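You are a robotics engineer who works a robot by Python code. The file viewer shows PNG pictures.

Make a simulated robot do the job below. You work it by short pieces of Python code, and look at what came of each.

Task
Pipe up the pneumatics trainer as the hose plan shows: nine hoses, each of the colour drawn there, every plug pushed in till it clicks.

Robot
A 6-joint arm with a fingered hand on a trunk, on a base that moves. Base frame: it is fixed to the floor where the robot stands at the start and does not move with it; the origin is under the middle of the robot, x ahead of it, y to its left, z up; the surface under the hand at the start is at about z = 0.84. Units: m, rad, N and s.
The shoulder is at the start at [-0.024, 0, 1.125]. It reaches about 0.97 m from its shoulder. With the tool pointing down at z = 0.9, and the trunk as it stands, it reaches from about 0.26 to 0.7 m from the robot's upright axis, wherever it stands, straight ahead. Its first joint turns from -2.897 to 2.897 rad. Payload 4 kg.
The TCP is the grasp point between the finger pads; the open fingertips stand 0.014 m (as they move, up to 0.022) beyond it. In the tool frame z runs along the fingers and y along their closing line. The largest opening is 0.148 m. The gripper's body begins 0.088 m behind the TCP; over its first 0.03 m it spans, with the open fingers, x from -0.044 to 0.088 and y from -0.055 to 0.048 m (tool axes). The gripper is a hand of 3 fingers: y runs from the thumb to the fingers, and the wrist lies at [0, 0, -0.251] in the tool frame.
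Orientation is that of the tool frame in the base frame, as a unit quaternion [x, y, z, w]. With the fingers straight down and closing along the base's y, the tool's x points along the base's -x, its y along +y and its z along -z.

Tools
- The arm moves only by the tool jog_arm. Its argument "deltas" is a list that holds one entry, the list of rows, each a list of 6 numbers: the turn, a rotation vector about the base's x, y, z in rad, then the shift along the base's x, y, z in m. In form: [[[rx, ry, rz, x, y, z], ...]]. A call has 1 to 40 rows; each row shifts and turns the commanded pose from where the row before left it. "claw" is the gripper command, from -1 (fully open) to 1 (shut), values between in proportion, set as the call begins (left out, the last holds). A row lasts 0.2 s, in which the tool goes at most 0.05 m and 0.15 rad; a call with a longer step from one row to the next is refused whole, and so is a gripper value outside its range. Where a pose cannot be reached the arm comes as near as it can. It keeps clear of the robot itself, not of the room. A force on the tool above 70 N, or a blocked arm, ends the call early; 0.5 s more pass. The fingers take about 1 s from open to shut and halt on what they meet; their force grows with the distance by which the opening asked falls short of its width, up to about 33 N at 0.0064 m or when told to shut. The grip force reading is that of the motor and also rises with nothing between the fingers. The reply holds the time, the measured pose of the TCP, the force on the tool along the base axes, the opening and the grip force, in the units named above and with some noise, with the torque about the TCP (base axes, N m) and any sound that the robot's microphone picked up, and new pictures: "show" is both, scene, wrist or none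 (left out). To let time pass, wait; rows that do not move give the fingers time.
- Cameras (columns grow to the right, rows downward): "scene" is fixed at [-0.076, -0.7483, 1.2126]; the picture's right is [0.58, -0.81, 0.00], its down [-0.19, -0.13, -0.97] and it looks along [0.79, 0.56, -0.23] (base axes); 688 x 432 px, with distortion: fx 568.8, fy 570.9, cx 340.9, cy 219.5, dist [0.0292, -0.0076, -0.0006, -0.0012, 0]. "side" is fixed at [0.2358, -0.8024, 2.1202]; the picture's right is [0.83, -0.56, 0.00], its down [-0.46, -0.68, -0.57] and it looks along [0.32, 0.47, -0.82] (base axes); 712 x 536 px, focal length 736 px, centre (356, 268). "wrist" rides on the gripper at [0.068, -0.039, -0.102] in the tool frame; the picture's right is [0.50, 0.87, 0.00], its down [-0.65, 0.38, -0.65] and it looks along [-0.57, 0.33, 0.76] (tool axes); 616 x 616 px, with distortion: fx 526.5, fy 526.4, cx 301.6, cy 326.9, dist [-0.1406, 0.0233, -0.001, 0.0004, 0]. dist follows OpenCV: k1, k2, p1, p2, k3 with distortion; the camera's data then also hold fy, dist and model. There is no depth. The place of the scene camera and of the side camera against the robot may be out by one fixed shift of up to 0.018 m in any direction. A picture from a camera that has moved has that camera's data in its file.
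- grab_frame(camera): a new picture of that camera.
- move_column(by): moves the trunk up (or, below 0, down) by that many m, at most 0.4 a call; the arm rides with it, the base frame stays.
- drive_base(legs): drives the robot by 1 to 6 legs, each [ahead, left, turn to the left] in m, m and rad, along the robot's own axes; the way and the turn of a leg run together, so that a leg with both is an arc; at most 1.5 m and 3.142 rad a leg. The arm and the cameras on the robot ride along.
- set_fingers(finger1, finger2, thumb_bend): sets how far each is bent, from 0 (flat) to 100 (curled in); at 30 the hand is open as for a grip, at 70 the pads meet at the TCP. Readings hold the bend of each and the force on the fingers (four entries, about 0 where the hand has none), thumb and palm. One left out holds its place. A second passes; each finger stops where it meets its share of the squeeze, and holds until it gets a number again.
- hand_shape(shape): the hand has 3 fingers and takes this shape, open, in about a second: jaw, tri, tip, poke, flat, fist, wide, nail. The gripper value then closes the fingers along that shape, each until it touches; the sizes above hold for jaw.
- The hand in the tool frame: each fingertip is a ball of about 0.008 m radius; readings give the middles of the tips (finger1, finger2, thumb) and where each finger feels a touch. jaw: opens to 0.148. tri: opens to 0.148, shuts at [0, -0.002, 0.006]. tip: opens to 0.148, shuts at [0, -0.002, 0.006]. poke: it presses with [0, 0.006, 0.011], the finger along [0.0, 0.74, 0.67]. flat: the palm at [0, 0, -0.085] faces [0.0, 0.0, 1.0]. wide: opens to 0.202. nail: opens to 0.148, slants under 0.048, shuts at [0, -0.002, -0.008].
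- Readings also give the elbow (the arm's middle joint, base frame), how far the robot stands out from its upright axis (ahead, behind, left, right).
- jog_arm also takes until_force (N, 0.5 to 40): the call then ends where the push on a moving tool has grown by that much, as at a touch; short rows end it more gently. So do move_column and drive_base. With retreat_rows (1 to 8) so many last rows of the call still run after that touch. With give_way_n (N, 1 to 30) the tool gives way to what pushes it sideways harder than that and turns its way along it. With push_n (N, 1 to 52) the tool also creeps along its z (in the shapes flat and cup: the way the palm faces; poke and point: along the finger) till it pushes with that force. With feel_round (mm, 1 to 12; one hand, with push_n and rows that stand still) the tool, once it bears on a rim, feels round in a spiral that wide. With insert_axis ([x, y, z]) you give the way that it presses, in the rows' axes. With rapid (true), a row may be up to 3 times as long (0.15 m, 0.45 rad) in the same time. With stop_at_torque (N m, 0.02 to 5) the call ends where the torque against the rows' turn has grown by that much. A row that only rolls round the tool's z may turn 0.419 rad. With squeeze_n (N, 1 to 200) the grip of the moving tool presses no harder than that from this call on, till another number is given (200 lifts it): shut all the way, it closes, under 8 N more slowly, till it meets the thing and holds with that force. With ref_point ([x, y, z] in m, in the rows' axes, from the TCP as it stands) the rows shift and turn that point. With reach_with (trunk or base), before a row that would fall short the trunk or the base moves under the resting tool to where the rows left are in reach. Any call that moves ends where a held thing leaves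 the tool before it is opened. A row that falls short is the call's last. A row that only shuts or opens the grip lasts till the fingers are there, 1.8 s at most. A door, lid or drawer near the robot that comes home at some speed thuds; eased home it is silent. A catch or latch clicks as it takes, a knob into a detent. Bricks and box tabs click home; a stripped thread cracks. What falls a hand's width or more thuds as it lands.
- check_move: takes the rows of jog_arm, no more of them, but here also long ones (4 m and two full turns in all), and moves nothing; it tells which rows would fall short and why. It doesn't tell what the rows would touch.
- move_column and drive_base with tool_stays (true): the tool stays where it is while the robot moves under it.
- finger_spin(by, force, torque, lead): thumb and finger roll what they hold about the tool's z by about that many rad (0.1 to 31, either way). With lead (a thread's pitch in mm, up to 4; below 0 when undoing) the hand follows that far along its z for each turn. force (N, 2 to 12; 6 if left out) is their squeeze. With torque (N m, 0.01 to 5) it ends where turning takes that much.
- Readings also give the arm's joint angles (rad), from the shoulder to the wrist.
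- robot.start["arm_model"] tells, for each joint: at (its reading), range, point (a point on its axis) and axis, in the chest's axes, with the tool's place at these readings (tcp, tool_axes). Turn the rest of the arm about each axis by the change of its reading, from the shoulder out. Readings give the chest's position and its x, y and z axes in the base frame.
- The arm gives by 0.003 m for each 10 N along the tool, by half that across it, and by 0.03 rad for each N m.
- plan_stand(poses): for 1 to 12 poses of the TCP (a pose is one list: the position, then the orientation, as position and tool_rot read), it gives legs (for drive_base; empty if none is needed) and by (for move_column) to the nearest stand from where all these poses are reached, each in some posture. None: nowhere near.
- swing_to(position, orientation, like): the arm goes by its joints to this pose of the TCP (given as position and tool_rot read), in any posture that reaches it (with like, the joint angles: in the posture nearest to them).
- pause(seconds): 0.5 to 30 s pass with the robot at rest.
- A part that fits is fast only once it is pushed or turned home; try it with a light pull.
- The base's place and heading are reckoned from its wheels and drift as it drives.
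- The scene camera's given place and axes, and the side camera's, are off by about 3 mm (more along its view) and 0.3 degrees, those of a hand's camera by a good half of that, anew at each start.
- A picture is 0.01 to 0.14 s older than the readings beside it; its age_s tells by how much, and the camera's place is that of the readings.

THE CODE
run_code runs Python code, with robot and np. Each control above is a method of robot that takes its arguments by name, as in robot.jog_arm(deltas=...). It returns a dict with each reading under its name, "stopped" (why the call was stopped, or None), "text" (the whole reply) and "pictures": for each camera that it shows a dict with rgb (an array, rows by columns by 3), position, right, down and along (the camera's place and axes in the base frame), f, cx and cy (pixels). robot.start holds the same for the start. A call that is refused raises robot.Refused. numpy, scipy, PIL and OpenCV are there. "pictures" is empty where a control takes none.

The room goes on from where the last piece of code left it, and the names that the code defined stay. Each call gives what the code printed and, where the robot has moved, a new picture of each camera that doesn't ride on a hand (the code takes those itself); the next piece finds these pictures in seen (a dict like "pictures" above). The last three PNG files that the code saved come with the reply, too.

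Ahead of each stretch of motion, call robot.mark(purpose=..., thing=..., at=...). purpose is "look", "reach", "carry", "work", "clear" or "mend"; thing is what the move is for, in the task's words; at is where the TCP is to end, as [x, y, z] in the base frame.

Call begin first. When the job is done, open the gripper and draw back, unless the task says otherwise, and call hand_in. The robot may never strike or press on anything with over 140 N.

Request:
begin()

```text
The code runs in /workdir/runs/start0.
clock: 0.0
position: [0.4196, -0.046, 1.238]
tool_rot: [0.0, 1.0, -0.001, 0.0]
wrist_force: [1.1, -0.4, 0.2]
moment: [0.01, 0.0, -0.02]
finger_gap: 0.148
gripper_force: 0.0
shape: jaw
bend: [30.0, 30.0, 30.0]
finger forces: [0.1, 0.0, 0.0, 0.1, 0.0, 0.0]
fingertips: [[0.0709, 0.0411, 0.0061], [-0.0709, 0.0408, 0.006], [0.0, -0.0825, 0.0058]]
joint angles: [0.115, 0.033, 0.0, 1.515, 0.016, 1.461, -1.688]
elbow: [0.0759, -0.0068, 1.4896]
trunk travel left (down, up): [-0.275, 0.042]
robot x, y, heading: [-0.0026, -0.0002, 0.002]
stands out: [0.503, 0.278, 0.357, 0.26]
chest position: [-0.0541, 0.0003, 1.1287]
chest axes: [[0.9912, 0.0, -0.1322], [0.0, 1.0, 0.0], [0.1322, 0.0, 0.9912]]
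at 0 s; pictures: scene, side
```

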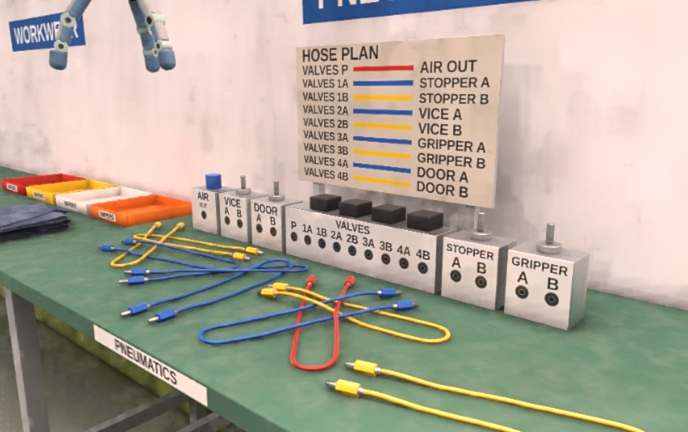

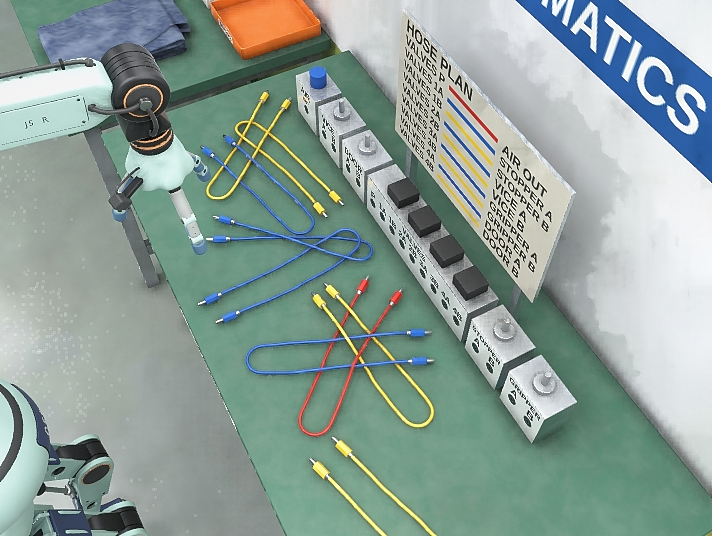

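```python
import numpy as np, cv2, json
from PIL import Image
s=robot.start
for k,v in s.items():
    if k=='pictures':
        for c,p in v.items():
            print(c,{kk:(vv if kk!='rgb' else vv.shape) for kk,vv in p.items()})
    else: print(k,v)
def save(img,name,box=None,scale=1):
    if box is not None:
        x0,y0,x1,y1=box; img=img[y0:y1,x0:x1]
    if scale!=1: img=cv2.resize(img,None,fx=scale,fy=scale,interpolation=cv2.INTER_CUBIC)
    Image.fromarray(np.ascontiguousarray(img)).save(name)
r=robot.grab_frame(camera='wrist')
print(r.keys())
print({kk:(vv if kk!='rgb' else vv.shape) for kk,vv in r['pictures']['wrist'].items()})
save(r['pictures']['wrist']['rgb'],'w.png',scale=1.5)
save(s['pictures']['scene']['rgb'],'a.png',scale=2)
save(s['pictures']['side']['rgb'],'b.png',scale=2)
```

```text
stopped None
text clock: 0.0
position: [0.4196, -0.046, 1.238]
tool_rot: [0.0, 1.0, -0.001, 0.0]
wrist_force: [1.1, -0.4, 0.2]
moment: [0.01, 0.0, -0.02]
finger_gap: 0.148
gripper_force: 0.0
shape: jaw
bend: [30.0, 30.0, 30.0]
finger forces: [0.1, 0.0, 0.0, 0.1, 0.0, 0.0]
fingertips: [[0.0709, 0.0411, 0.0061], [-0.0709, 0.0408, 0.006], [0.0, -0.0825, 0.0058]]
joint angles: [0.115, 0.033, 0.0, 1.515, 0.016, 1.461, -1.688]
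elbow: [0.0759, -0.0068, 1.4896]
trunk travel left (down, up): [-0.275, 0.042]
robot x, y, heading: [-0.0026, -0.0002, 0.002]
stands out: [0.503, 0.278, 0.357, 0.26]
chest position: [-0.0541, 0.0003, 1.1287]
chest axes: [[0.9912, 0.0, -0.1322], [0.0, 1.0, 0.0], [0.1322, 0.0, 0.9912]]
clock 0.0
position [0.4196, -0.046, 1.238]
tool_rot [0.0, 1.0, -0.001, 0.0]
wrist_force [1.1, -0.4, 0.2]
moment [0.01, 0.0, -0.02]
finger_gap 0.148
gripper_force 0.0
shape jaw
bend [30.0, 30.0, 30.0]
finger forces [0.1, 0.0, 0.0, 0.1, 0.0, 0.0]
fingertips [[0.0709, 0.0411, 0.0061], [-0.0709, 0.0408, 0.006], [0.0, -0.0825, 0.0058]]
joint angles [0.115, 0.033, 0.0, 1.515, 0.016, 1.461, -1.688]
elbow [0.0759, -0.0068, 1.4896]
trunk travel left (down, up) [-0.275, 0.042]
robot x, y, heading [-0.0026, -0.0002, 0.002]
stands out [0.503, 0.278, 0.357, 0.26]
chest position [-0.0541, 0.0003, 1.1287]
chest axes [[0.9912, 0.0, -0.1322], [0.0, 1.0, 0.0], [0.1322, 0.0, 0.9912]]
scene {'position': array([-0.076 , -0.7483,  1.2126]), 'right': array([ 0.5796, -0.8149,  0.    ]), 'down': array([-0.1895, -0.1348, -0.9726]), 'along': array([ 0.7926,  0.5637, -0.2326]), 'f': 568.8, 'cx': 340.9, 'cy': 219.5, 'fy': 570.9, 'dist': array([ 0.0292, -0.0076, -0.0006, -0.0012,  0.    ]), 'model': 'radial', 'age_s': 0.11, 'rgb': (432, 688, 3)}
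wrist {'position': array([ 0.3526, -0.085 ,  1.3387]), 'right': array([-4.991e-01,  8.665e-01,  8.000e-04]), 'down': array([0.6555, 0.3769, 0.6544]), 'along': array([ 0.5669,  0.3271, -0.7561]), 'f': 526.5, 'cx': 301.6, 'cy': 326.9, 'fy': 526.4, 'dist': array([-0.1406,  0.0233, -0.001 ,  0.0004,  0.    ]), 'model': 'radial', 'age_s': 0.022, 'rgb': (616, 616, 3)}
side {'position': array([ 0.2358, -0.8024,  2.1202]), 'right': array([ 0.8257, -0.5641,  0.    ]), 'down': array([-0.4615, -0.6756, -0.5749]), 'along': array([ 0.3243,  0.4747, -0.8182]), 'f': 736.3, 'cx': 356.0, 'cy': 268.0, 'age_s': 0.082, 'rgb': (536, 712, 3)}
arm_model {'at': [0.11589, 0.03264, 0.0, 1.51564, 0.01553, 1.46102, -1.68738], 'range': [[-2.86234, 2.86234], [-1.46608, 2.05949], [0.0, 0.0], [0.03491, 2.56563], [-2.86234, 2.86234], [-2.00713, 2.00713], [-3.00197, 3.00197]], 'point': [[0.03, 0.0, -0.1675], [0.03, 0.0, 0.0], [0.0336, -0.0004, 0.1123], [0.0799, -0.0058, 0.373], [0.1888, -0.0185, 0.4135], [0.4222, -0.0456, 0.4187], [0.4315, -0.0456, 0.3494]], 'axis': [[0.0, 0.0, -1.0], [0.1156, 0.9933, 0.0], [0.0, 0.0, 0.0], [0.1156, 0.9933, 0.0], [0.993, -0.1156, 0.0225], [0.1152, 0.9932, 0.0155], [0.1328, 0.0001, -0.9911]], 'slides': [False, False, False, False, False, False, False], 'tcp': [0.4555, -0.0456, 0.1703], 'tool_axes': [[-0.9911, 0.0, -0.1328], [0.0, 1.0, 0.0001], [0.1328, 0.0001, -0.9911]]}
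dict_keys(['stopped', 'text', 'taken', 'pictures'])
{'position': array([ 0.3526, -0.085 ,  1.3387]), 'right': array([-4.991e-01,  8.665e-01,  8.000e-04]), 'down': array([0.6555, 0.3769, 0.6544]), 'along': array([ 0.5669,  0.3271, -0.7561]), 'f': 526.5, 'cx': 301.6, 'cy': 326.9, 'fy': 526.4, 'dist': array([-0.1406,  0.0233, -0.001 ,  0.0004,  0.    ]), 'model': 'radial', 'age_s': 0.022, 'rgb': (616, 616, 3)}
at 0 s; pictures: w.png, a.png, b.png
```

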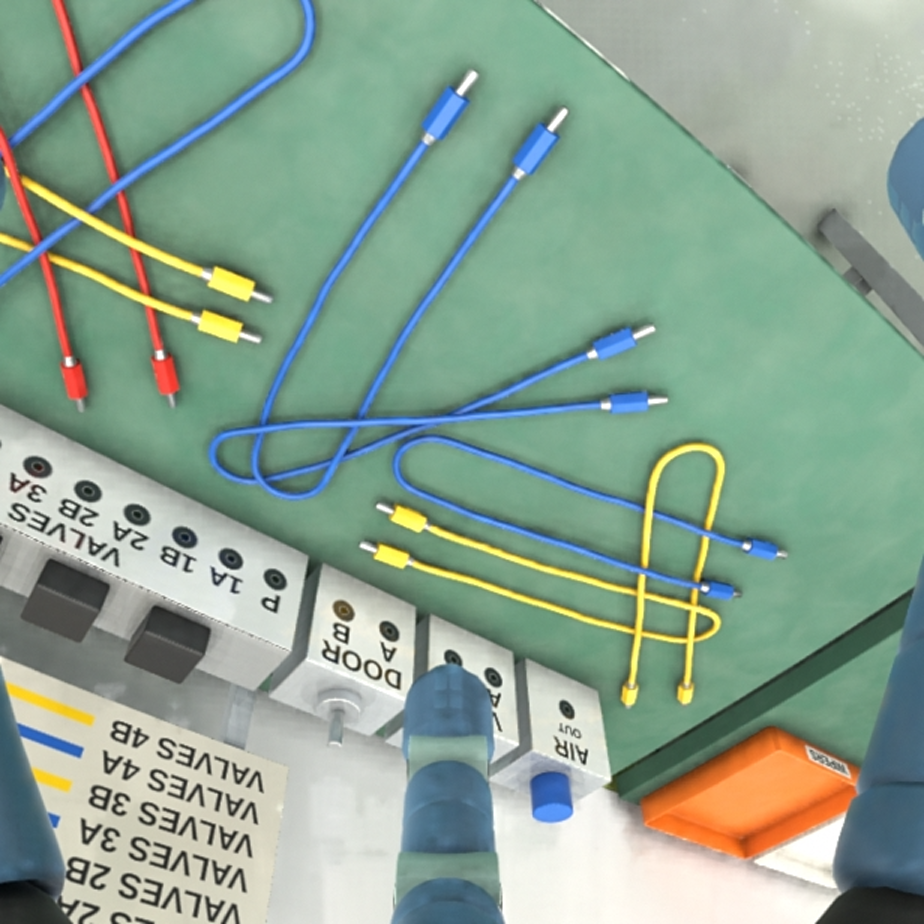

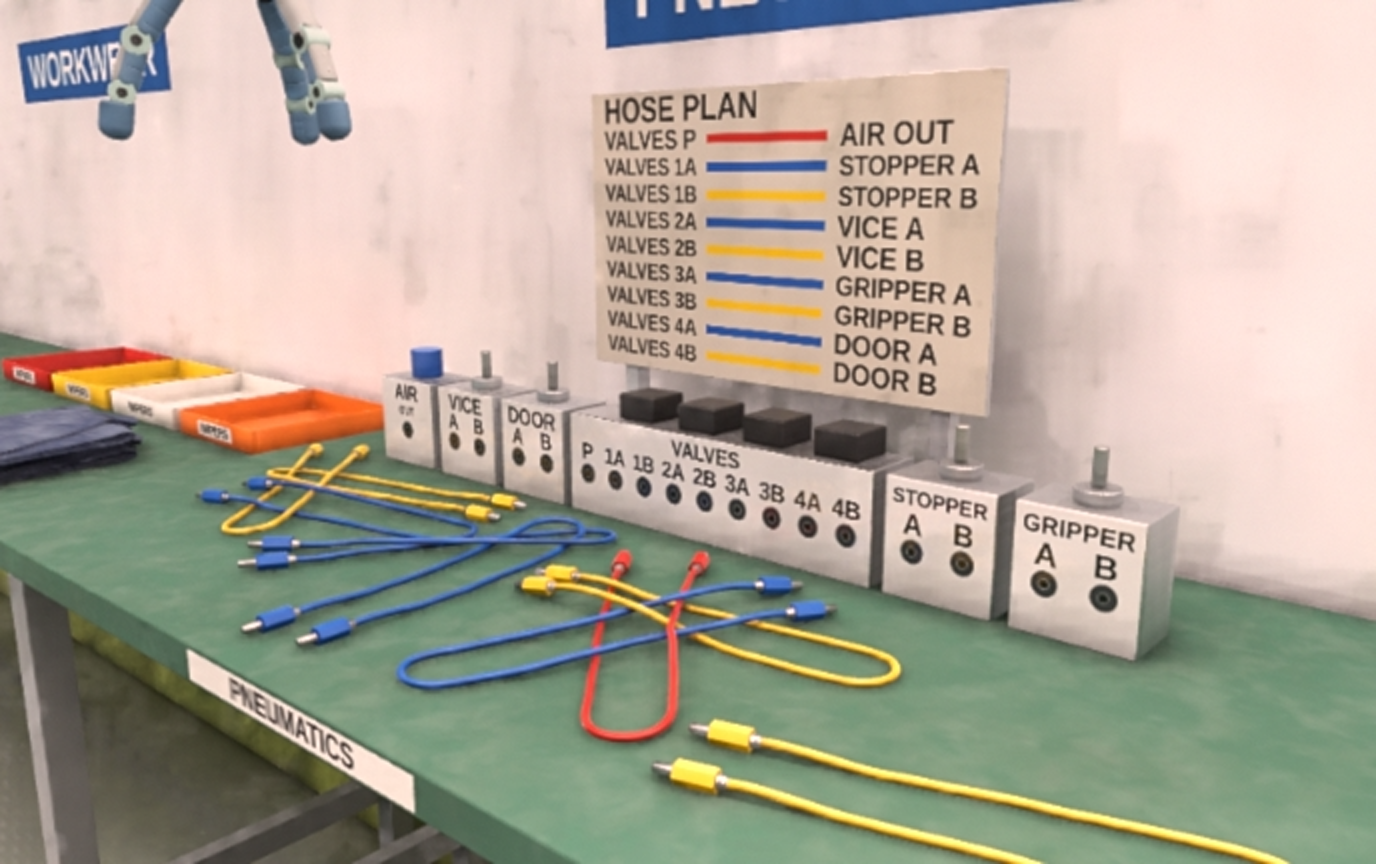

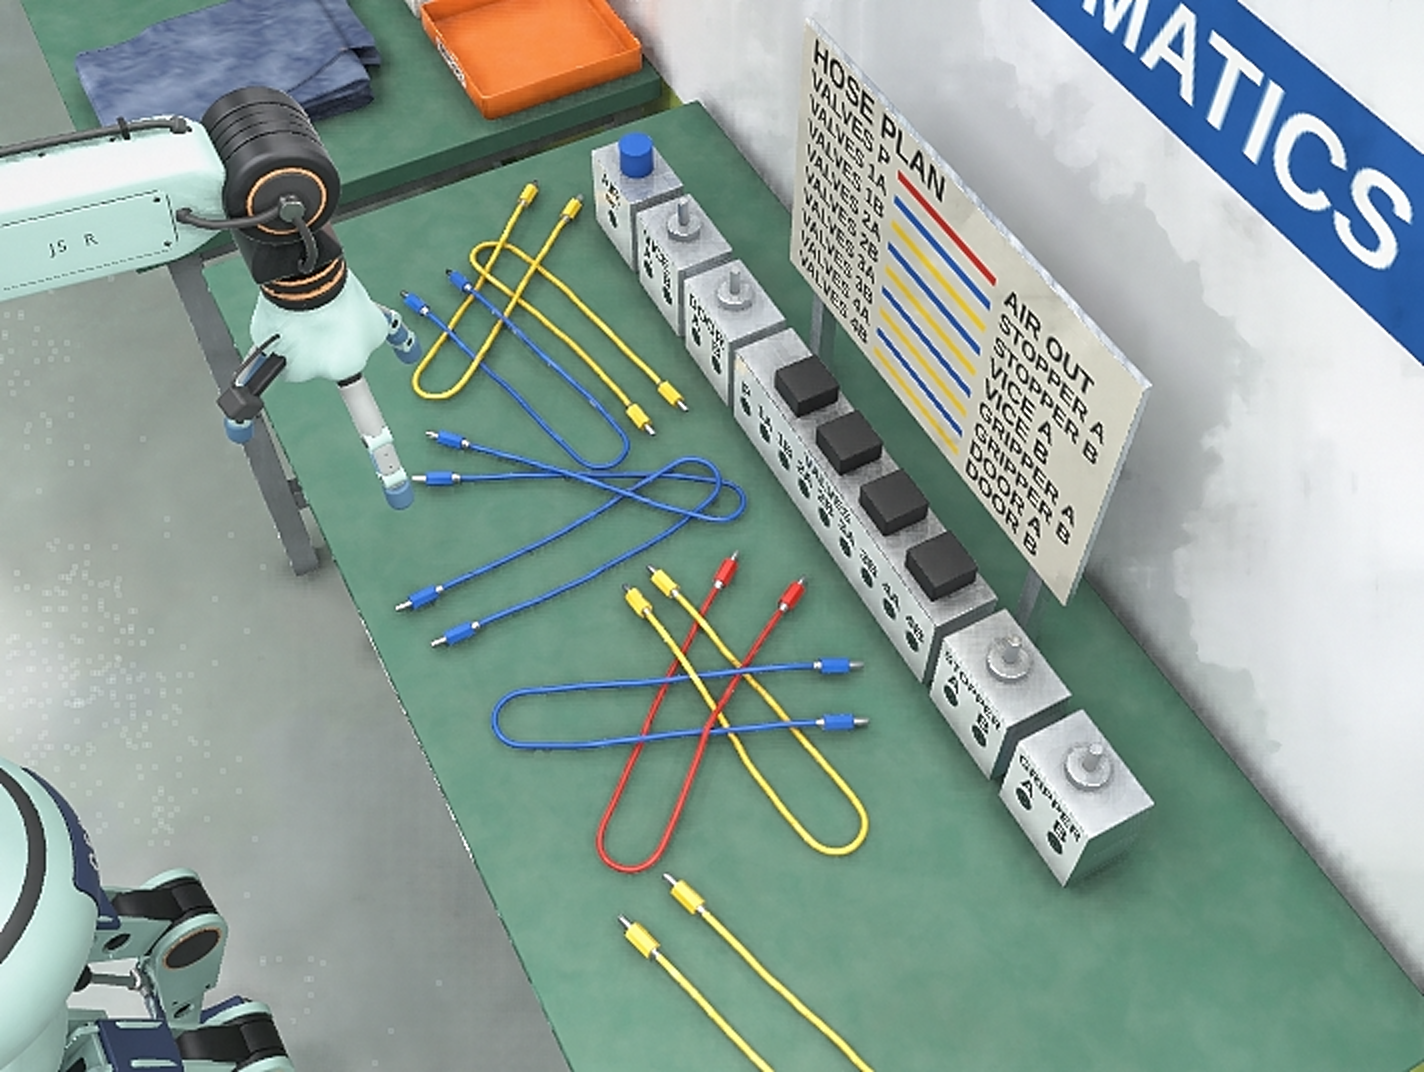

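```python
from scipy.spatial.transform import Rotation as Rot
from scipy.optimize import least_squares
def grab(cam,n=1):
    ps=[robot.grab_frame(camera=cam)['pictures'][cam] for _ in range(n)]
    p=dict(ps[-1]); p['rgb']=np.clip(np.mean([q['rgb'].astype(np.float32) for q in ps],0)+.5,0,255).astype(np.uint8)
    for k in ('position','right','down','along'): p[k]=np.mean([q[k] for q in ps],0)
    return p
def Kd(p):
    K=np.array([[p['f'],0,p['cx']],[0,p.get('fy',p['f']),p['cy']],[0,0,1.]])
    d=np.array(p.get('dist',np.zeros(5)),float)
    return K,d
def Rc(p):
    M=np.array([p['right'],p['down'],p['along']],float).T
    u,_,vt=np.linalg.svd(M); return u@vt
def proj(p,X):
    X=np.atleast_2d(np.array(X,float)); K,d=Kd(p)
    Xc=(X-p['position'])@Rc(p)
    uv,_=cv2.projectPoints(Xc,np.zeros(3),np.zeros(3),K,d)
    return uv[:,0,:]
def ray(p,uv):
    K,d=Kd(p)
    x=cv2.undistortPointsIter(np.array(uv,float).reshape(-1,1,2),K,d,None,None,(cv2.TERM_CRITERIA_COUNT|cv2.TERM_CRITERIA_EPS,50,1e-9))[:,0,:]
    v=np.c_[x,np.ones(len(x))]@Rc(p).T
    return v/np.linalg.norm(v,axis=1,keepdims=True)
def onz(p,uv,z):
    v=ray(p,uv); t=(z-p['position'][2])/v[:,2]; return p['position']+v*t[:,None]
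def onplane(p,uv,P0,n):
    v=ray(p,uv); t=((np.array(P0)-p['position'])@n)/(v@n); return p['position']+v*t[:,None]
def tri(obs):
    A=np.zeros((3,3));b=np.zeros(3)
    for p,uv in obs:
        v=ray(p,uv)[0]; M=np.eye(3)-np.outer(v,v); A+=M; b+=M@p['position']
    X=np.linalg.solve(A,b)
    return X,[np.round(proj(p,X)[0]-uv,1) for p,uv in obs]
def crop(img,name,box,scale,grid=10):
    x0,y0,x1,y1=box
    im=cv2.resize(img[y0:y1,x0:x1],None,fx=scale,fy=scale,interpolation=cv2.INTER_CUBIC).copy()
    if grid:
        for x in range((x0//grid+1)*grid,x1,grid):
            X=int((x-x0+.5)*scale); cv2.line(im,(X,0),(X,8),(255,0,255),1)
            if x%(2*grid)==0: cv2.putText(im,str(x),(X-12,20),0,.4,(255,0,255),1)
        for y in range((y0//grid+1)*grid,y1,grid):
            Y=int((y-y0+.5)*scale); cv2.line(im,(0,Y),(8,Y),(255,0,255),1)
            if y%(2*grid)==0: cv2.putText(im,str(y),(10,Y+4),0,.4,(255,0,255),1)
    if name: Image.fromarray(im).save(name)
    return im
np.set_printoptions(precision=4,suppress=True,linewidth=160)
S0=grab('scene',8); D0=grab('side',8); W0=grab('wrist',8)
crop(S0['rgb'],'a.png',(180,160,600,340),3.5)
crop(D0['rgb'],'b.png',(280,60,590,450),3.2)
crop(W0['rgb'],'w.png',(0,260,430,560),3.2)
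print(robot.grab_frame(camera='wrist')['text'])
```

```text
taken
at 0 s; pictures: a.png, b.png, w.png
```

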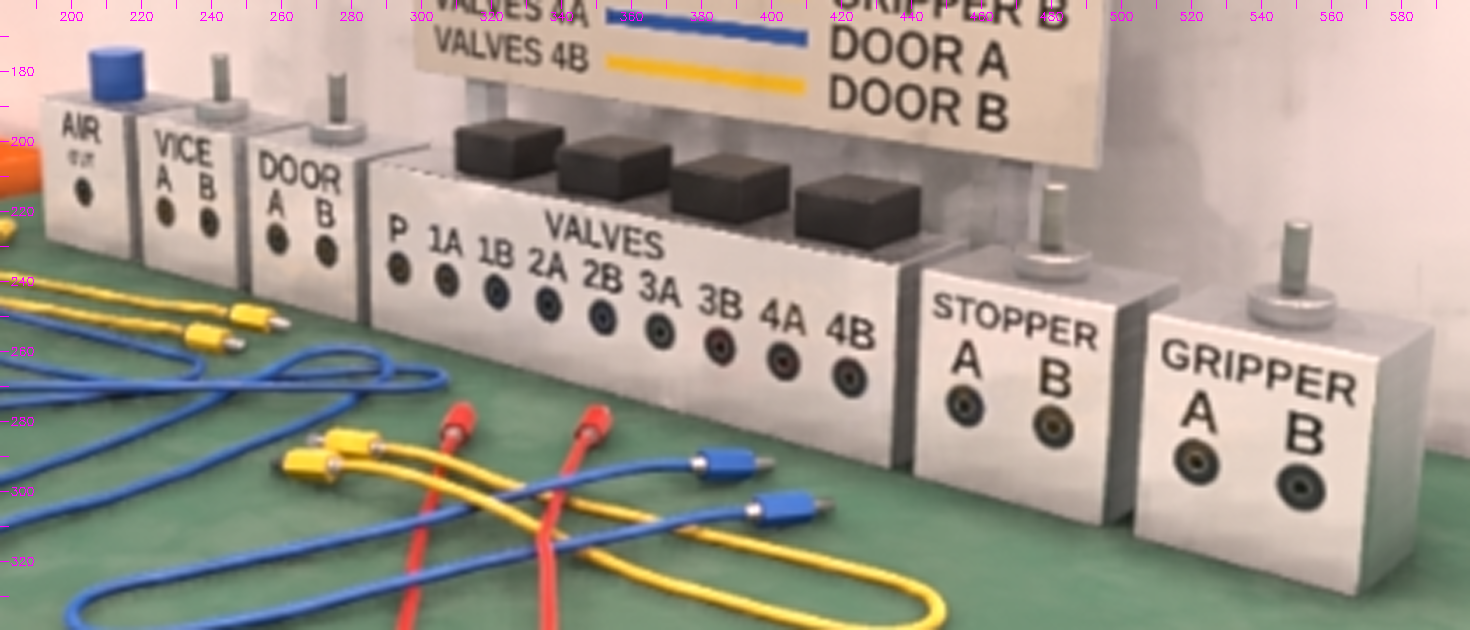

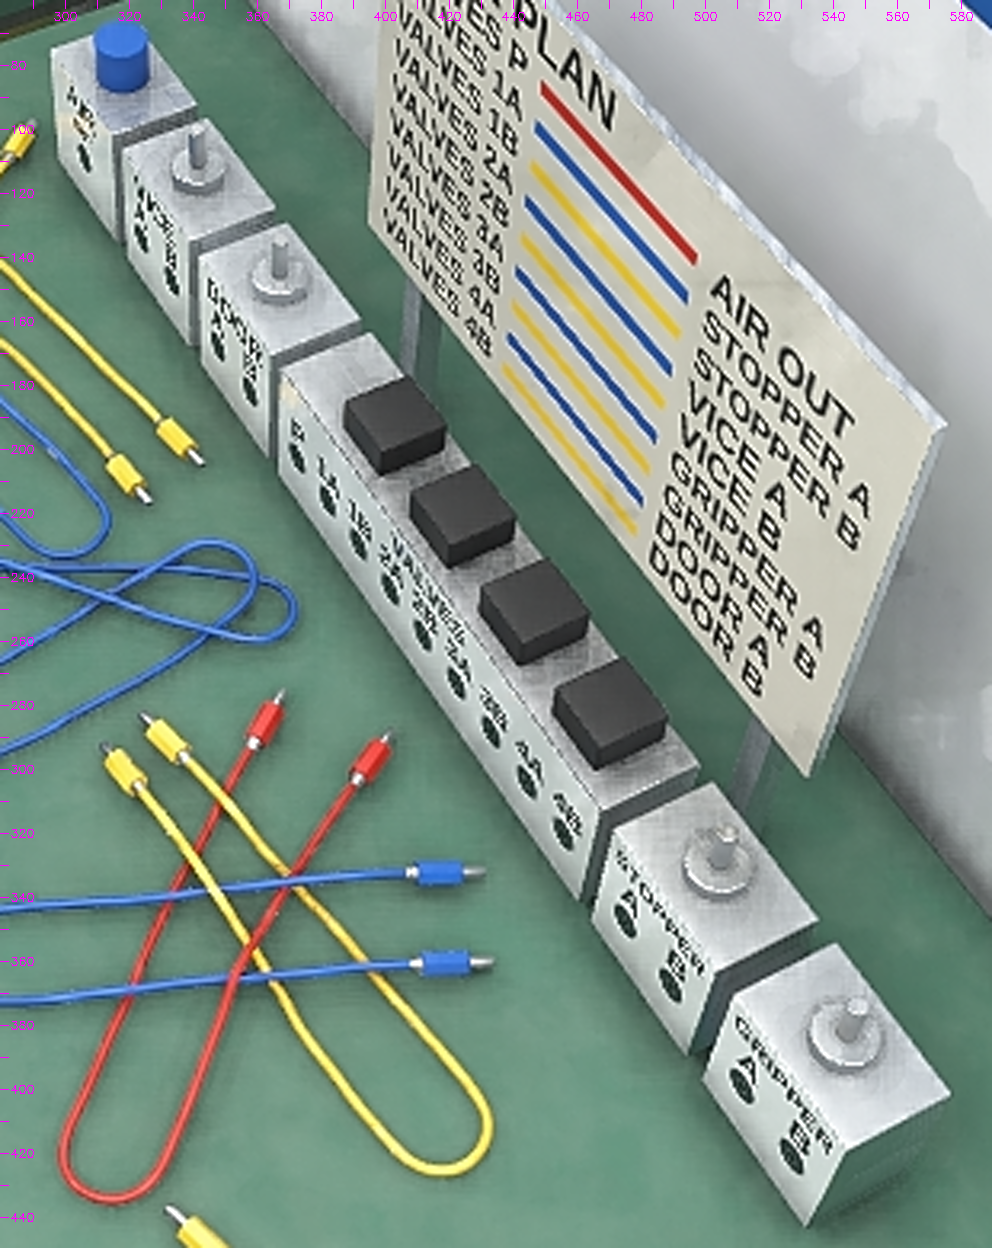

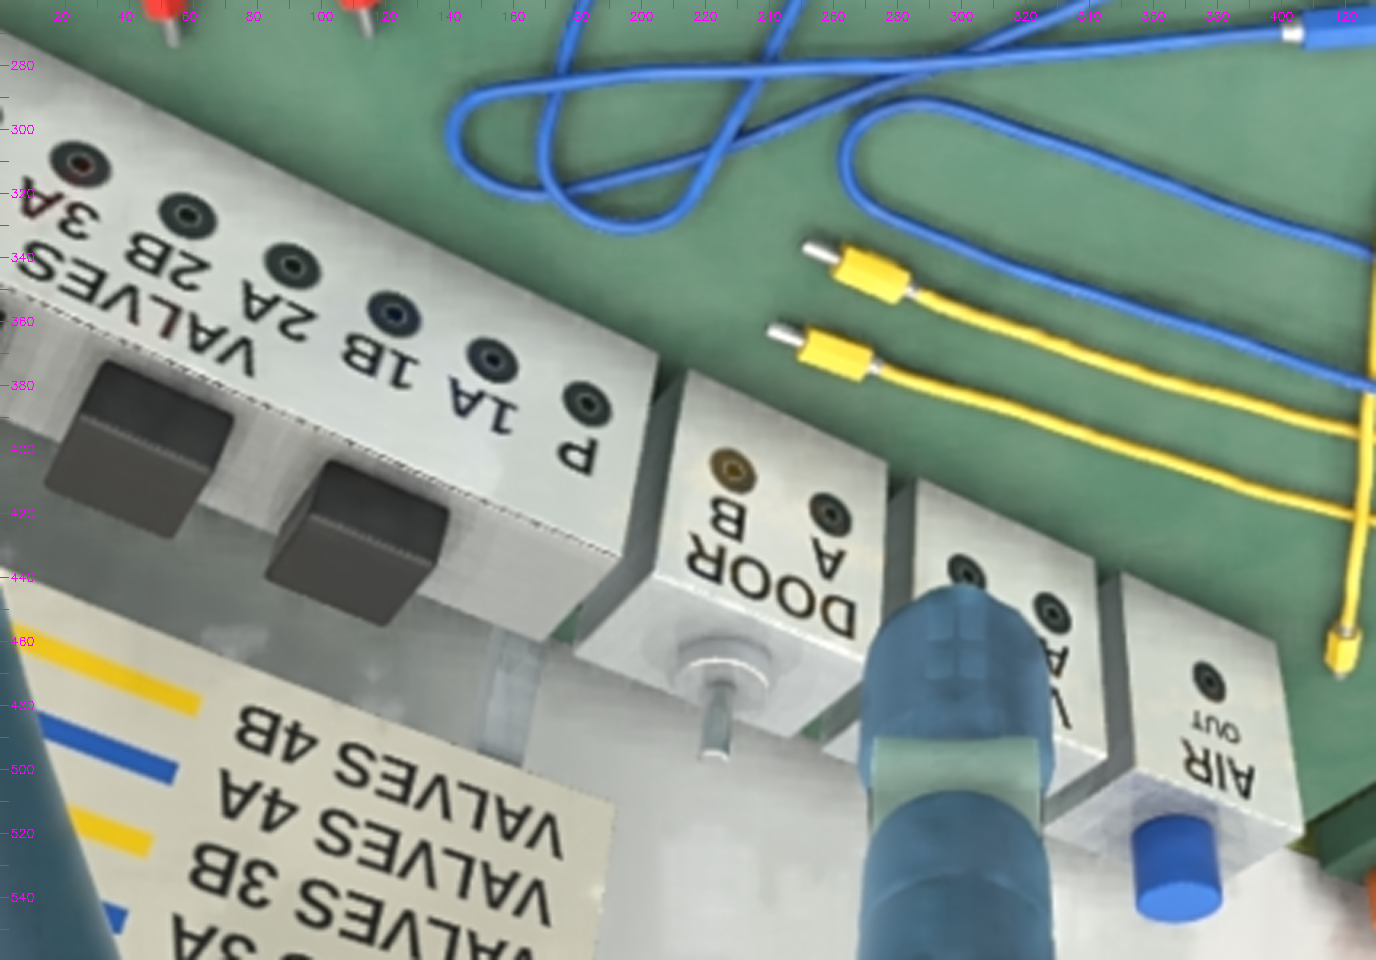

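```python
names=['AIR','VA','VB','DA','DB','P','1A','1B','2A','2B','3A','3B','4A','4B','SA','SB','GA','GB']
def c2(pt,box,sc): return np.array([box[0]+pt[0]/sc-.5,box[1]+pt[1]/sc-.5])
sS=[(83,191),(165,212),(209,222),(277,239),(326,251),(399,268),(446,280),(497,292),(548,304),(603,318),(660,332),(720,347),(783,361),(850,378),(965,406),(1054,427),(1196,463),(1301,487)]
sD=[(84,157),(141,236),(172,279),(218,345),(250,391),(297,458),(328,500),(359,543),(391,588),(424,634),(457,682),(491,731),(527,781),(563,833),(626,922),(671,986),(742,1086),(792,1158)]
sW={'AIR':(1209,681),'VA':(1052,613),'VB':(966,574),'DA':(830,514),'DB':(732,470),'P':(587,404),'1A':(492,360),'1B':(394,314),'2A':(292,265),'2B':(188,215),'3A':(80,163)}
def refine(img,uv,r):
    g=img.astype(float).mean(2); uv=np.array(uv,float)
    for _ in range(3):
        x0,y0=int(round(uv[0])),int(round(uv[1])); R=int(r+1)
        ys,xs=np.mgrid[y0-R:y0+R+1,x0-R:x0+R+1]
        ok=(xs>=0)&(ys>=0)
        sub=g[np.clip(ys,0,None),np.clip(xs,0,None)]
        m=(xs-uv[0])**2+(ys-uv[1])**2<=r*r
        hi=np.percentile(sub[m],85); lo=np.percentile(sub[m],15)
        w=np.clip((hi-.15*(hi-lo)-sub)/(.55*(hi-lo)),0,1)*m
        uv=np.array([(w*xs).sum(),(w*ys).sum()])/w.sum()
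    return uv
uS={n:c2(p,(180,160),3.5) for n,p in zip(names,sS)}
uD={n:c2(p,(280,60),3.2) for n,p in zip(names,sD)}
uW={n:c2(p,(0,260),3.2) for n,p in sW.items()}
for n in names:
    X,e=tri([(S0,uS[n]),(D0,uD[n])])
    line=f'{n} SD {X} {e}'
    if n in uW:
        X2,e2=tri([(S0,uS[n]),(W0,uW[n])]);X3,e3=tri([(D0,uD[n]),(W0,uW[n])])
        line+=f' | SW {X2} {e2} | DW {X3} {e3}'
    print(line)
crop(D0['rgb'],'a.png',(185,80,385,340),5)
crop(D0['rgb'],'b.png',(230,260,450,536),4.5)
crop(S0['rgb'],'c.png',(90,210,460,410),4)
```

```text
AIR SD [0.8915 0.3758 0.8823] [array([0.6, 0.1]), array([-0.6, -0.2])] | SW [0.8771 0.3537 0.8905] [array([ 1.9, -0.9]), array([ 2.9, -1.8])] | DW [0.8856 0.3585 0.8918] [array([0.9, 1.9]), array([2.3, 2.5])]
VA SD [0.8824 0.281  0.8815] [array([0.3, 0.1]), array([-0.3, -0.1])] | SW [0.8685 0.2609 0.8896] [array([ 1.7, -0.9]), array([ 2.7, -1.9])] | DW [0.8739 0.2629 0.8939] [array([0.7, 2.1]), array([2. , 2.9])]
VB SD [0.8765 0.231  0.8824] [array([0.4, 0.1]), array([-0.4, -0.2])] | SW [0.8624 0.2126 0.8904] [array([ 1.5, -0.9]), array([ 2.5, -1.8])] | DW [0.869  0.2152 0.8931] [array([0.5, 2. ]), array([1.7, 2.9])]
DA SD [0.8677 0.1582 0.8829] [array([0.5, 0.1]), array([-0.5, -0.2])] | SW [0.8552 0.1429 0.8903] [array([ 1.5, -1. ]), array([ 2.5, -1.9])] | DW [0.86   0.1437 0.8942] [array([0.2, 1.7]), array([1.2, 2.6])]
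DB SD [0.8617 0.1091 0.8833] [array([0.5, 0.1]), array([-0.4, -0.2])] | SW [0.8504 0.0957 0.8903] [array([ 1.4, -1. ]), array([ 2.4, -1.8])] | DW [0.8541 0.0958 0.8948] [array([0.1, 1.5]), array([1. , 2.4])]
P SD [0.8531 0.0397 0.8846] [array([0.5, 0.1]), array([-0.5, -0.2])] | SW [0.8437 0.0295 0.8906] [array([ 1.2, -0.9]), array([ 2.1, -1.7])] | DW [0.8468 0.0293 0.8943] [array([-0. ,  1.2]), array([0.6, 1.9])]
1A SD [ 0.8492 -0.0018  0.8842] [array([0.6, 0.1]), array([-0.6, -0.3])] | SW [ 0.8392 -0.0115  0.8906] [array([ 1.2, -1. ]), array([ 2.2, -1.7])] | DW [ 0.8432 -0.0116  0.8935] [array([-0.1,  1.2]), array([0.6, 1.9])]
1B SD [ 0.8449 -0.0441  0.8846] [array([0.4, 0.1]), array([-0.4, -0.2])] | SW [ 0.8358 -0.0526  0.8902] [array([ 1. , -0.9]), array([ 1.9, -1.4])] | DW [ 0.839  -0.0526  0.8932] [array([-0.1,  1.2]), array([0.5, 2. ])]
2A SD [ 0.8398 -0.0863  0.8852] [array([0.6, 0.1]), array([-0.6, -0.3])] | SW [ 0.8303 -0.094   0.8909] [array([ 0.9, -0.9]), array([ 1.8, -1.4])] | DW [ 0.8347 -0.094   0.8926] [array([-0.2,  1.1]), array([0.4, 2. ])]
2B SD [ 0.8355 -0.1284  0.885 ] [array([0.6, 0.1]), array([-0.5, -0.3])] | SW [ 0.8268 -0.135   0.8901] [array([ 0.8, -0.8]), array([ 1.6, -1.2])] | DW [ 0.8307 -0.135   0.8918] [array([-0.2,  1. ]), array([0.3, 1.8])]
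3A SD [ 0.83   -0.1708  0.8855] [array([0.5, 0.1]), array([-0.5, -0.3])] | SW [ 0.8225 -0.1763  0.8902] [array([ 0.8, -0.8]), array([ 1.6, -1.2])] | DW [ 0.8257 -0.1766  0.8919] [array([-0.2,  0.9]), array([0.3, 1.5])]
3B SD [ 0.8249 -0.213   0.8857] [array([0.5, 0.1]), array([-0.4, -0.2])]
4A SD [ 0.82   -0.2553  0.8868] [array([0.6, 0.1]), array([-0.5, -0.3])]
4B SD [ 0.815  -0.2975  0.8868] [array([0.4, 0.1]), array([-0.3, -0.2])]
SA SD [ 0.8067 -0.3664  0.8875] [array([0.8, 0.2]), array([-0.6, -0.4])]
SB SD [ 0.801  -0.4146  0.8883] [array([0.6, 0.2]), array([-0.5, -0.4])]
GA SD [ 0.7932 -0.4858  0.888 ] [array([0.8, 0.2]), array([-0.5, -0.4])]
GB SD [ 0.7866 -0.5346  0.8895] [array([1. , 0.3]), array([-0.7, -0.6])]
at 0 s; pictures: a.png, b.png, c.png
```

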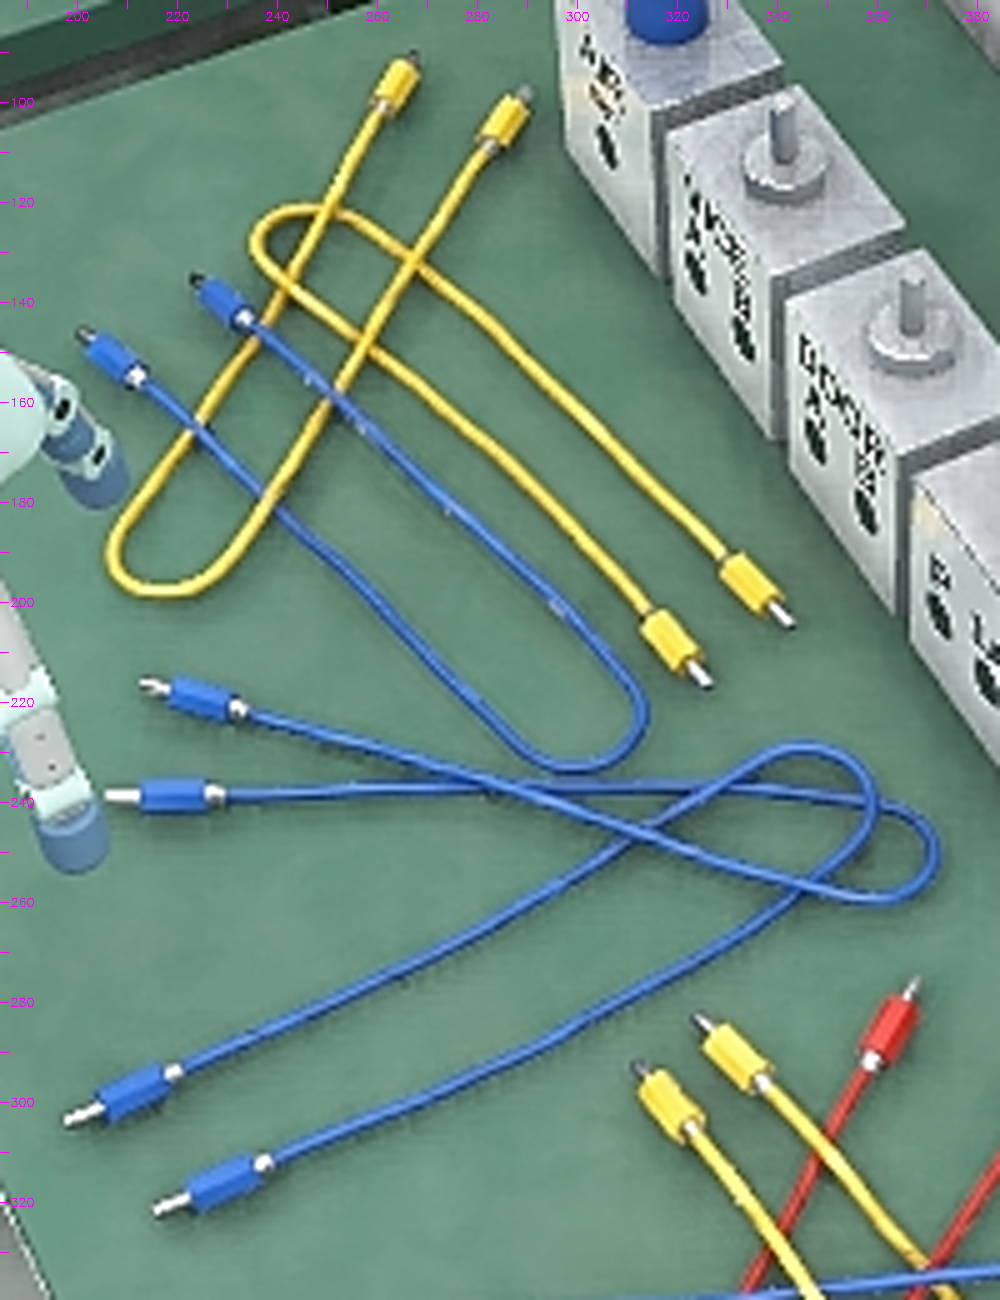

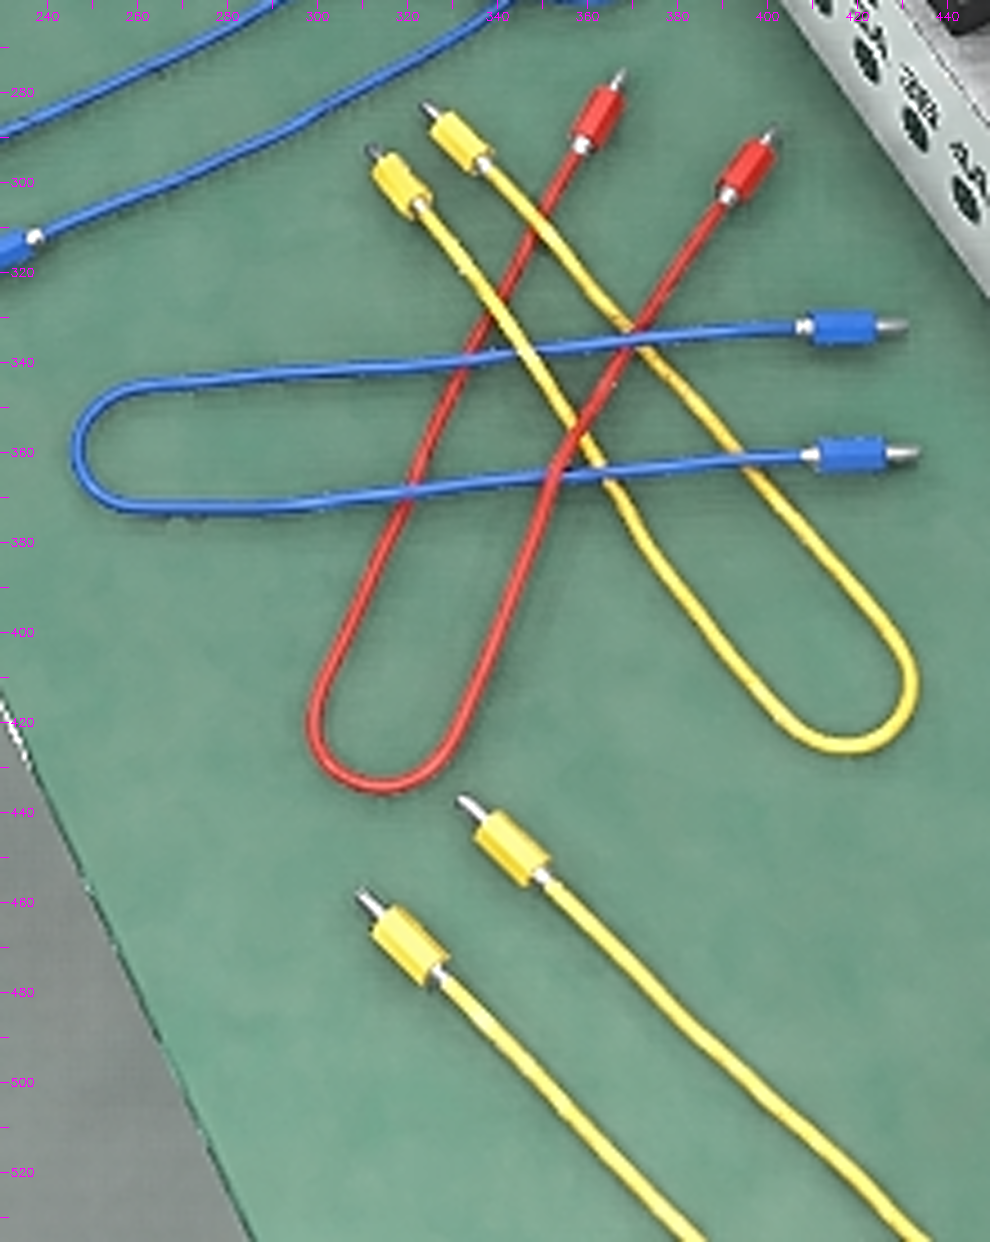

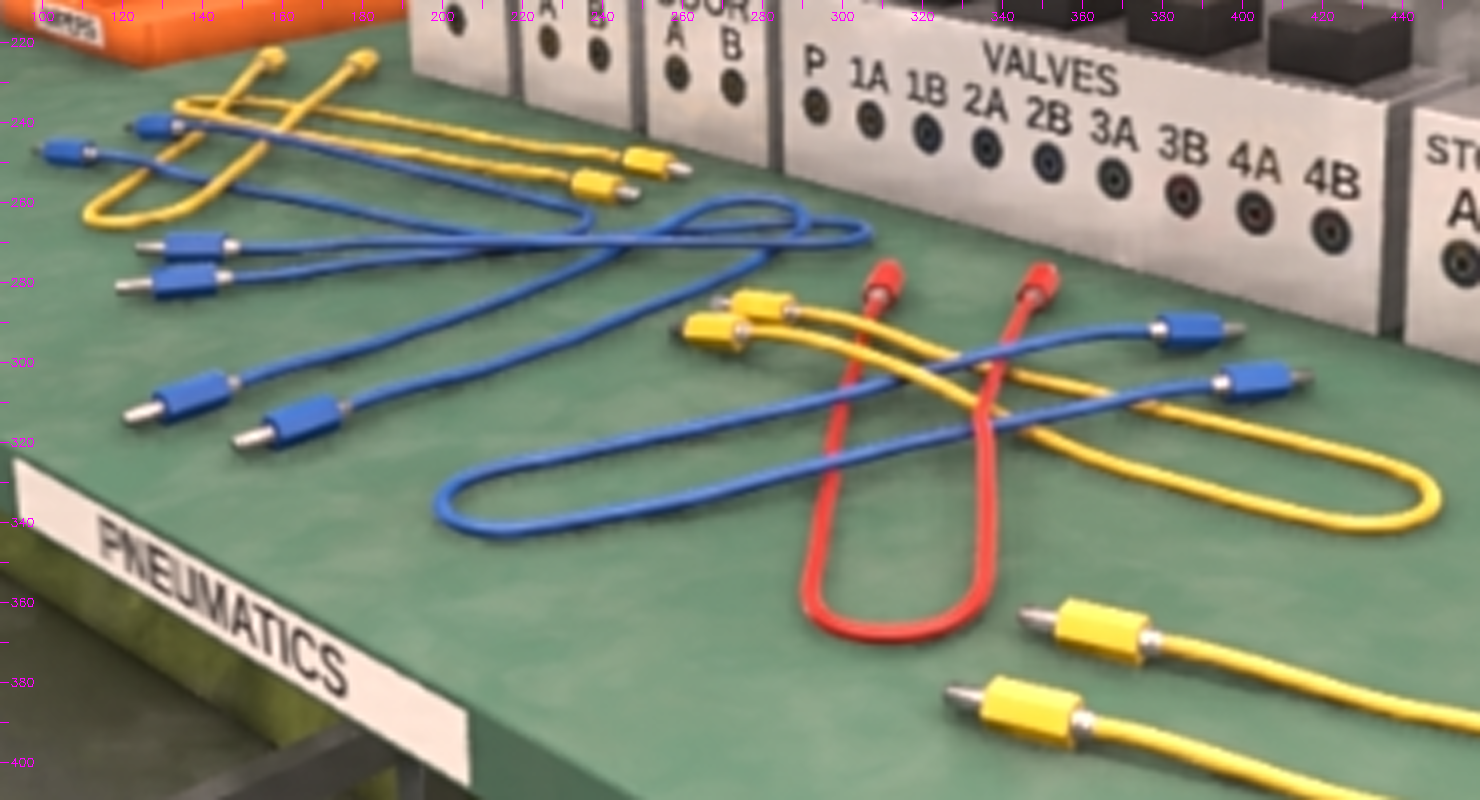

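```python
pD={'Y1a':(396,82),'Y1b':(505,119),'Y2a':(749,582),'Y2b':(669,639),'B1a':(222,298),'B1b':(110,355),'B2a':(199,699),'B2b':(173,796),'B3a':(134,1094),'B3b':(224,1185),'Y3a':(735,1053),'Y3b':(671,1101),'Ra':(889,1026)}
pD={k:c2(v,(185,80),5) for k,v in pD.items()}
pD.update({k:c2(v,(230,260),4.5) for k,v in {'Rb':(745,166),'B4a':(843,327),'B4b':(851,454),'Y4a':(511,848),'Y4b':(408,946)}.items()})
pS={k:c2(v,(90,210),4) for k,v in {'Y1a':(269,58),'Y1b':(361,63),'Y2a':(647,162),'Y2b':(595,186),'B1a':(154,126),'B1b':(63,152),'B2a':(194,246),'B2b':(185,282),'B3a':(193,395),'B3b':(305,419),'Y3a':(760,305),'Y3b':(712,330),'Ra':(884,280),'Rb':(1038,283),'B4a':(1193,330),'B4b':(1259,381),'Y4a':(1103,630),'Y4b':(1032,710)}.items()}
pW={k:c2(v,(0,0),1.5) for k,v in {'Y1a':(685,692),'Y1b':(629,693),'Y2a':(392,555),'Y2b':(408,517),'B1a':(718,590),'B1b':(762,550),'B2a':(628,402),'B2b':(613,343),'B3a':(536,148),'B3b':(446,113),'Y3a':(220,326),'Y3b':(231,284),'Ra':(165,374),'Rb':(74,381)}.items()}
def adj(p,dp,dr):
    q=dict(p); R=Rot.from_rotvec(dr).as_matrix()
    q['position']=p['position']+dp
    for k in ('right','down','along'): q[k]=R@p[k]
    return q
pn=list(pD)
def unpack(x):
    sh=x[0:3]
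    cS=adj(S0,sh+x[3:6],x[6:9]); cD=adj(D0,sh+x[9:12],x[12:15]); cW=adj(W0,x[15:18],x[18:21])
    zs,zp,x0,ang=x[21:25]; ts=x[25:43]; pp=x[43:].reshape(-1,2)
    socks={n:np.array([x0+np.sin(ang)*t,np.cos(ang)*t,zs]) for n,t in zip(names,ts)}
    pl={n:np.r_[q,zp] for n,q in zip(pn,pp)}
    return cS,cD,cW,socks,pl
def res(x):
    cS,cD,cW,socks,pl=unpack(x); r=[]
    for c,u,P,sg in ((cS,uS,socks,.3),(cD,uD,socks,.4),(cW,uW,socks,.3),(cS,pS,pl,.5),(cD,pD,pl,.5),(cW,pW,pl,.6)):
        ks=list(u); r.append(((proj(c,[P[k] for k in ks])-np.array([u[k] for k in ks]))/sg).ravel())
    r+= [x[0:3]/.009,x[3:6]/.003,x[6:9]/.004,x[9:12]/.003,x[12:15]/.004,x[15:18]/.0015,x[18:21]/.003]
    return np.concatenate(r)
x0=np.r_[np.zeros(21),.89,.85,.84,.11,[tri([(S0,uS[n]),(D0,uD[n])])[0][1] for n in names],np.array([tri([(S0,pS[n]),(D0,pD[n])])[0][:2] for n in pn]).ravel()]
o=least_squares(res,x0); x=o.x
cS,cD,cW,socks,pl=unpack(x)
print('rms',np.sqrt(np.mean(o.fun**2)),x[:25].reshape(-1)[:21].reshape(-1,3),x[21:25])
print(np.sqrt(np.diag(np.linalg.inv(o.jac.T@o.jac)))[21:25])
print('spacing',np.diff(x[25:43]))
for n in names: print(n,socks[n])
for n in pn: print(n,pl[n])
camS={k:cS[k] for k in ('position','right','down','along')}; camD={k:cD[k] for k in ('position','right','down','along')}
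def topview(p,z,xr=(.35,.98),yr=(-.95,.6),res=.001):
    xs=np.arange(xr[1],xr[0],-res); ys=np.arange(yr[1],yr[0],-res)
    X,Y=np.meshgrid(xs,ys,indexing='ij')
    uv=proj(p,np.c_[X.ravel(),Y.ravel(),np.full(X.size,z)]).reshape(X.shape+(2,)).astype(np.float32)
    im=cv2.remap(p['rgb'],uv[...,0],uv[...,1],cv2.INTER_CUBIC)
    g=.1 if res>=.0008 else .05
    for xx in np.arange(np.ceil(xr[0]/g)*g,xr[1],g):
        i=int(round((xr[1]-xx)/res)); cv2.line(im,(0,i),(10,i),(255,0,255),1); cv2.putText(im,f'{xx:.2f}',(12,i+4),0,.45,(255,0,255),1)
        for yy in np.arange(np.ceil(yr[0]/g)*g,yr[1],g):
            j=int(round((yr[1]-yy)/res)); cv2.drawMarker(im,(j,i),(255,0,255),cv2.MARKER_CROSS,5,1)
    for yy in np.arange(np.ceil(yr[0]/g)*g,yr[1],g):
        j=int(round((yr[1]-yy)/res)); cv2.line(im,(j,0),(j,10),(255,0,255),1); cv2.putText(im,f'{yy:.2f}',(j-18,24),0,.45,(255,0,255),1)
    return im
save(topview(cD,x[22]-.004),'a.png'); save(topview(cS,x[22]-.004),'b.png')
```

```text
rms 0.5663759271524332 [[ 0.0034  0.001  -0.0059]
 [-0.0013 -0.0008 -0.0003]
 [ 0.0045 -0.0012 -0.0061]
 [ 0.0017  0.001  -0.0004]
 [-0.0021 -0.0004  0.0001]
 [-0.0001 -0.      0.0002]
 [ 0.0044 -0.0013  0.0028]] [0.8843 0.8493 0.8524 0.1117]
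[0.003  0.0031 0.0031 0.0024]
spacing [-0.0963 -0.0489 -0.0718 -0.0486 -0.0679 -0.0421 -0.0421 -0.0421 -0.0419 -0.0422 -0.0421 -0.0419 -0.0423 -0.0684 -0.0483 -0.0716 -0.0484]
AIR [0.8933 0.3649 0.8843]
VA [0.8826 0.2692 0.8843]
VB [0.8771 0.2206 0.8843]
DA [0.8691 0.1492 0.8843]
DB [0.8637 0.1009 0.8843]
P [0.8561 0.0335 0.8843]
1A [ 0.8514 -0.0084  0.8843]
1B [ 0.8468 -0.0502  0.8843]
2A [ 0.8421 -0.0921  0.8843]
2B [ 0.8374 -0.1337  0.8843]
3A [ 0.8327 -0.1756  0.8843]
3B [ 0.828  -0.2175  0.8843]
4A [ 0.8233 -0.2591  0.8843]
4B [ 0.8186 -0.3012  0.8843]
SA [ 0.811  -0.3692  0.8843]
SB [ 0.8056 -0.4172  0.8843]
GA [ 0.7976 -0.4883  0.8843]
GB [ 0.7922 -0.5364  0.8843]
Y1a [0.8471 0.4954 0.8493]
Y1b [0.8779 0.4412 0.8493]
Y2a [0.813  0.1211 0.8493]
Y2b [0.7649 0.1124 0.8493]
B1a [0.7029 0.4105 0.8493]
B1b [0.6419 0.408  0.8493]
B2a [0.5772 0.2005 0.8493]
B2b [0.5422 0.1593 0.8493]
B3a [0.4561 0.0349 0.8493]
B3b [ 0.4657 -0.0231  0.8493]
Y3a [ 0.6689 -0.0889  0.8493]
Y3b [ 0.634  -0.0931  0.8493]
Ra [ 0.7284 -0.1125  0.8493]
Rb [ 0.7683 -0.1735  0.8493]
B4a [ 0.7545 -0.2663  0.8493]
B4b [ 0.7194 -0.3187  0.8493]
Y4a [ 0.5008 -0.3822  0.8493]
Y4b [ 0.4455 -0.3922  0.8493]
at 0 s; pictures: a.png, b.png
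```

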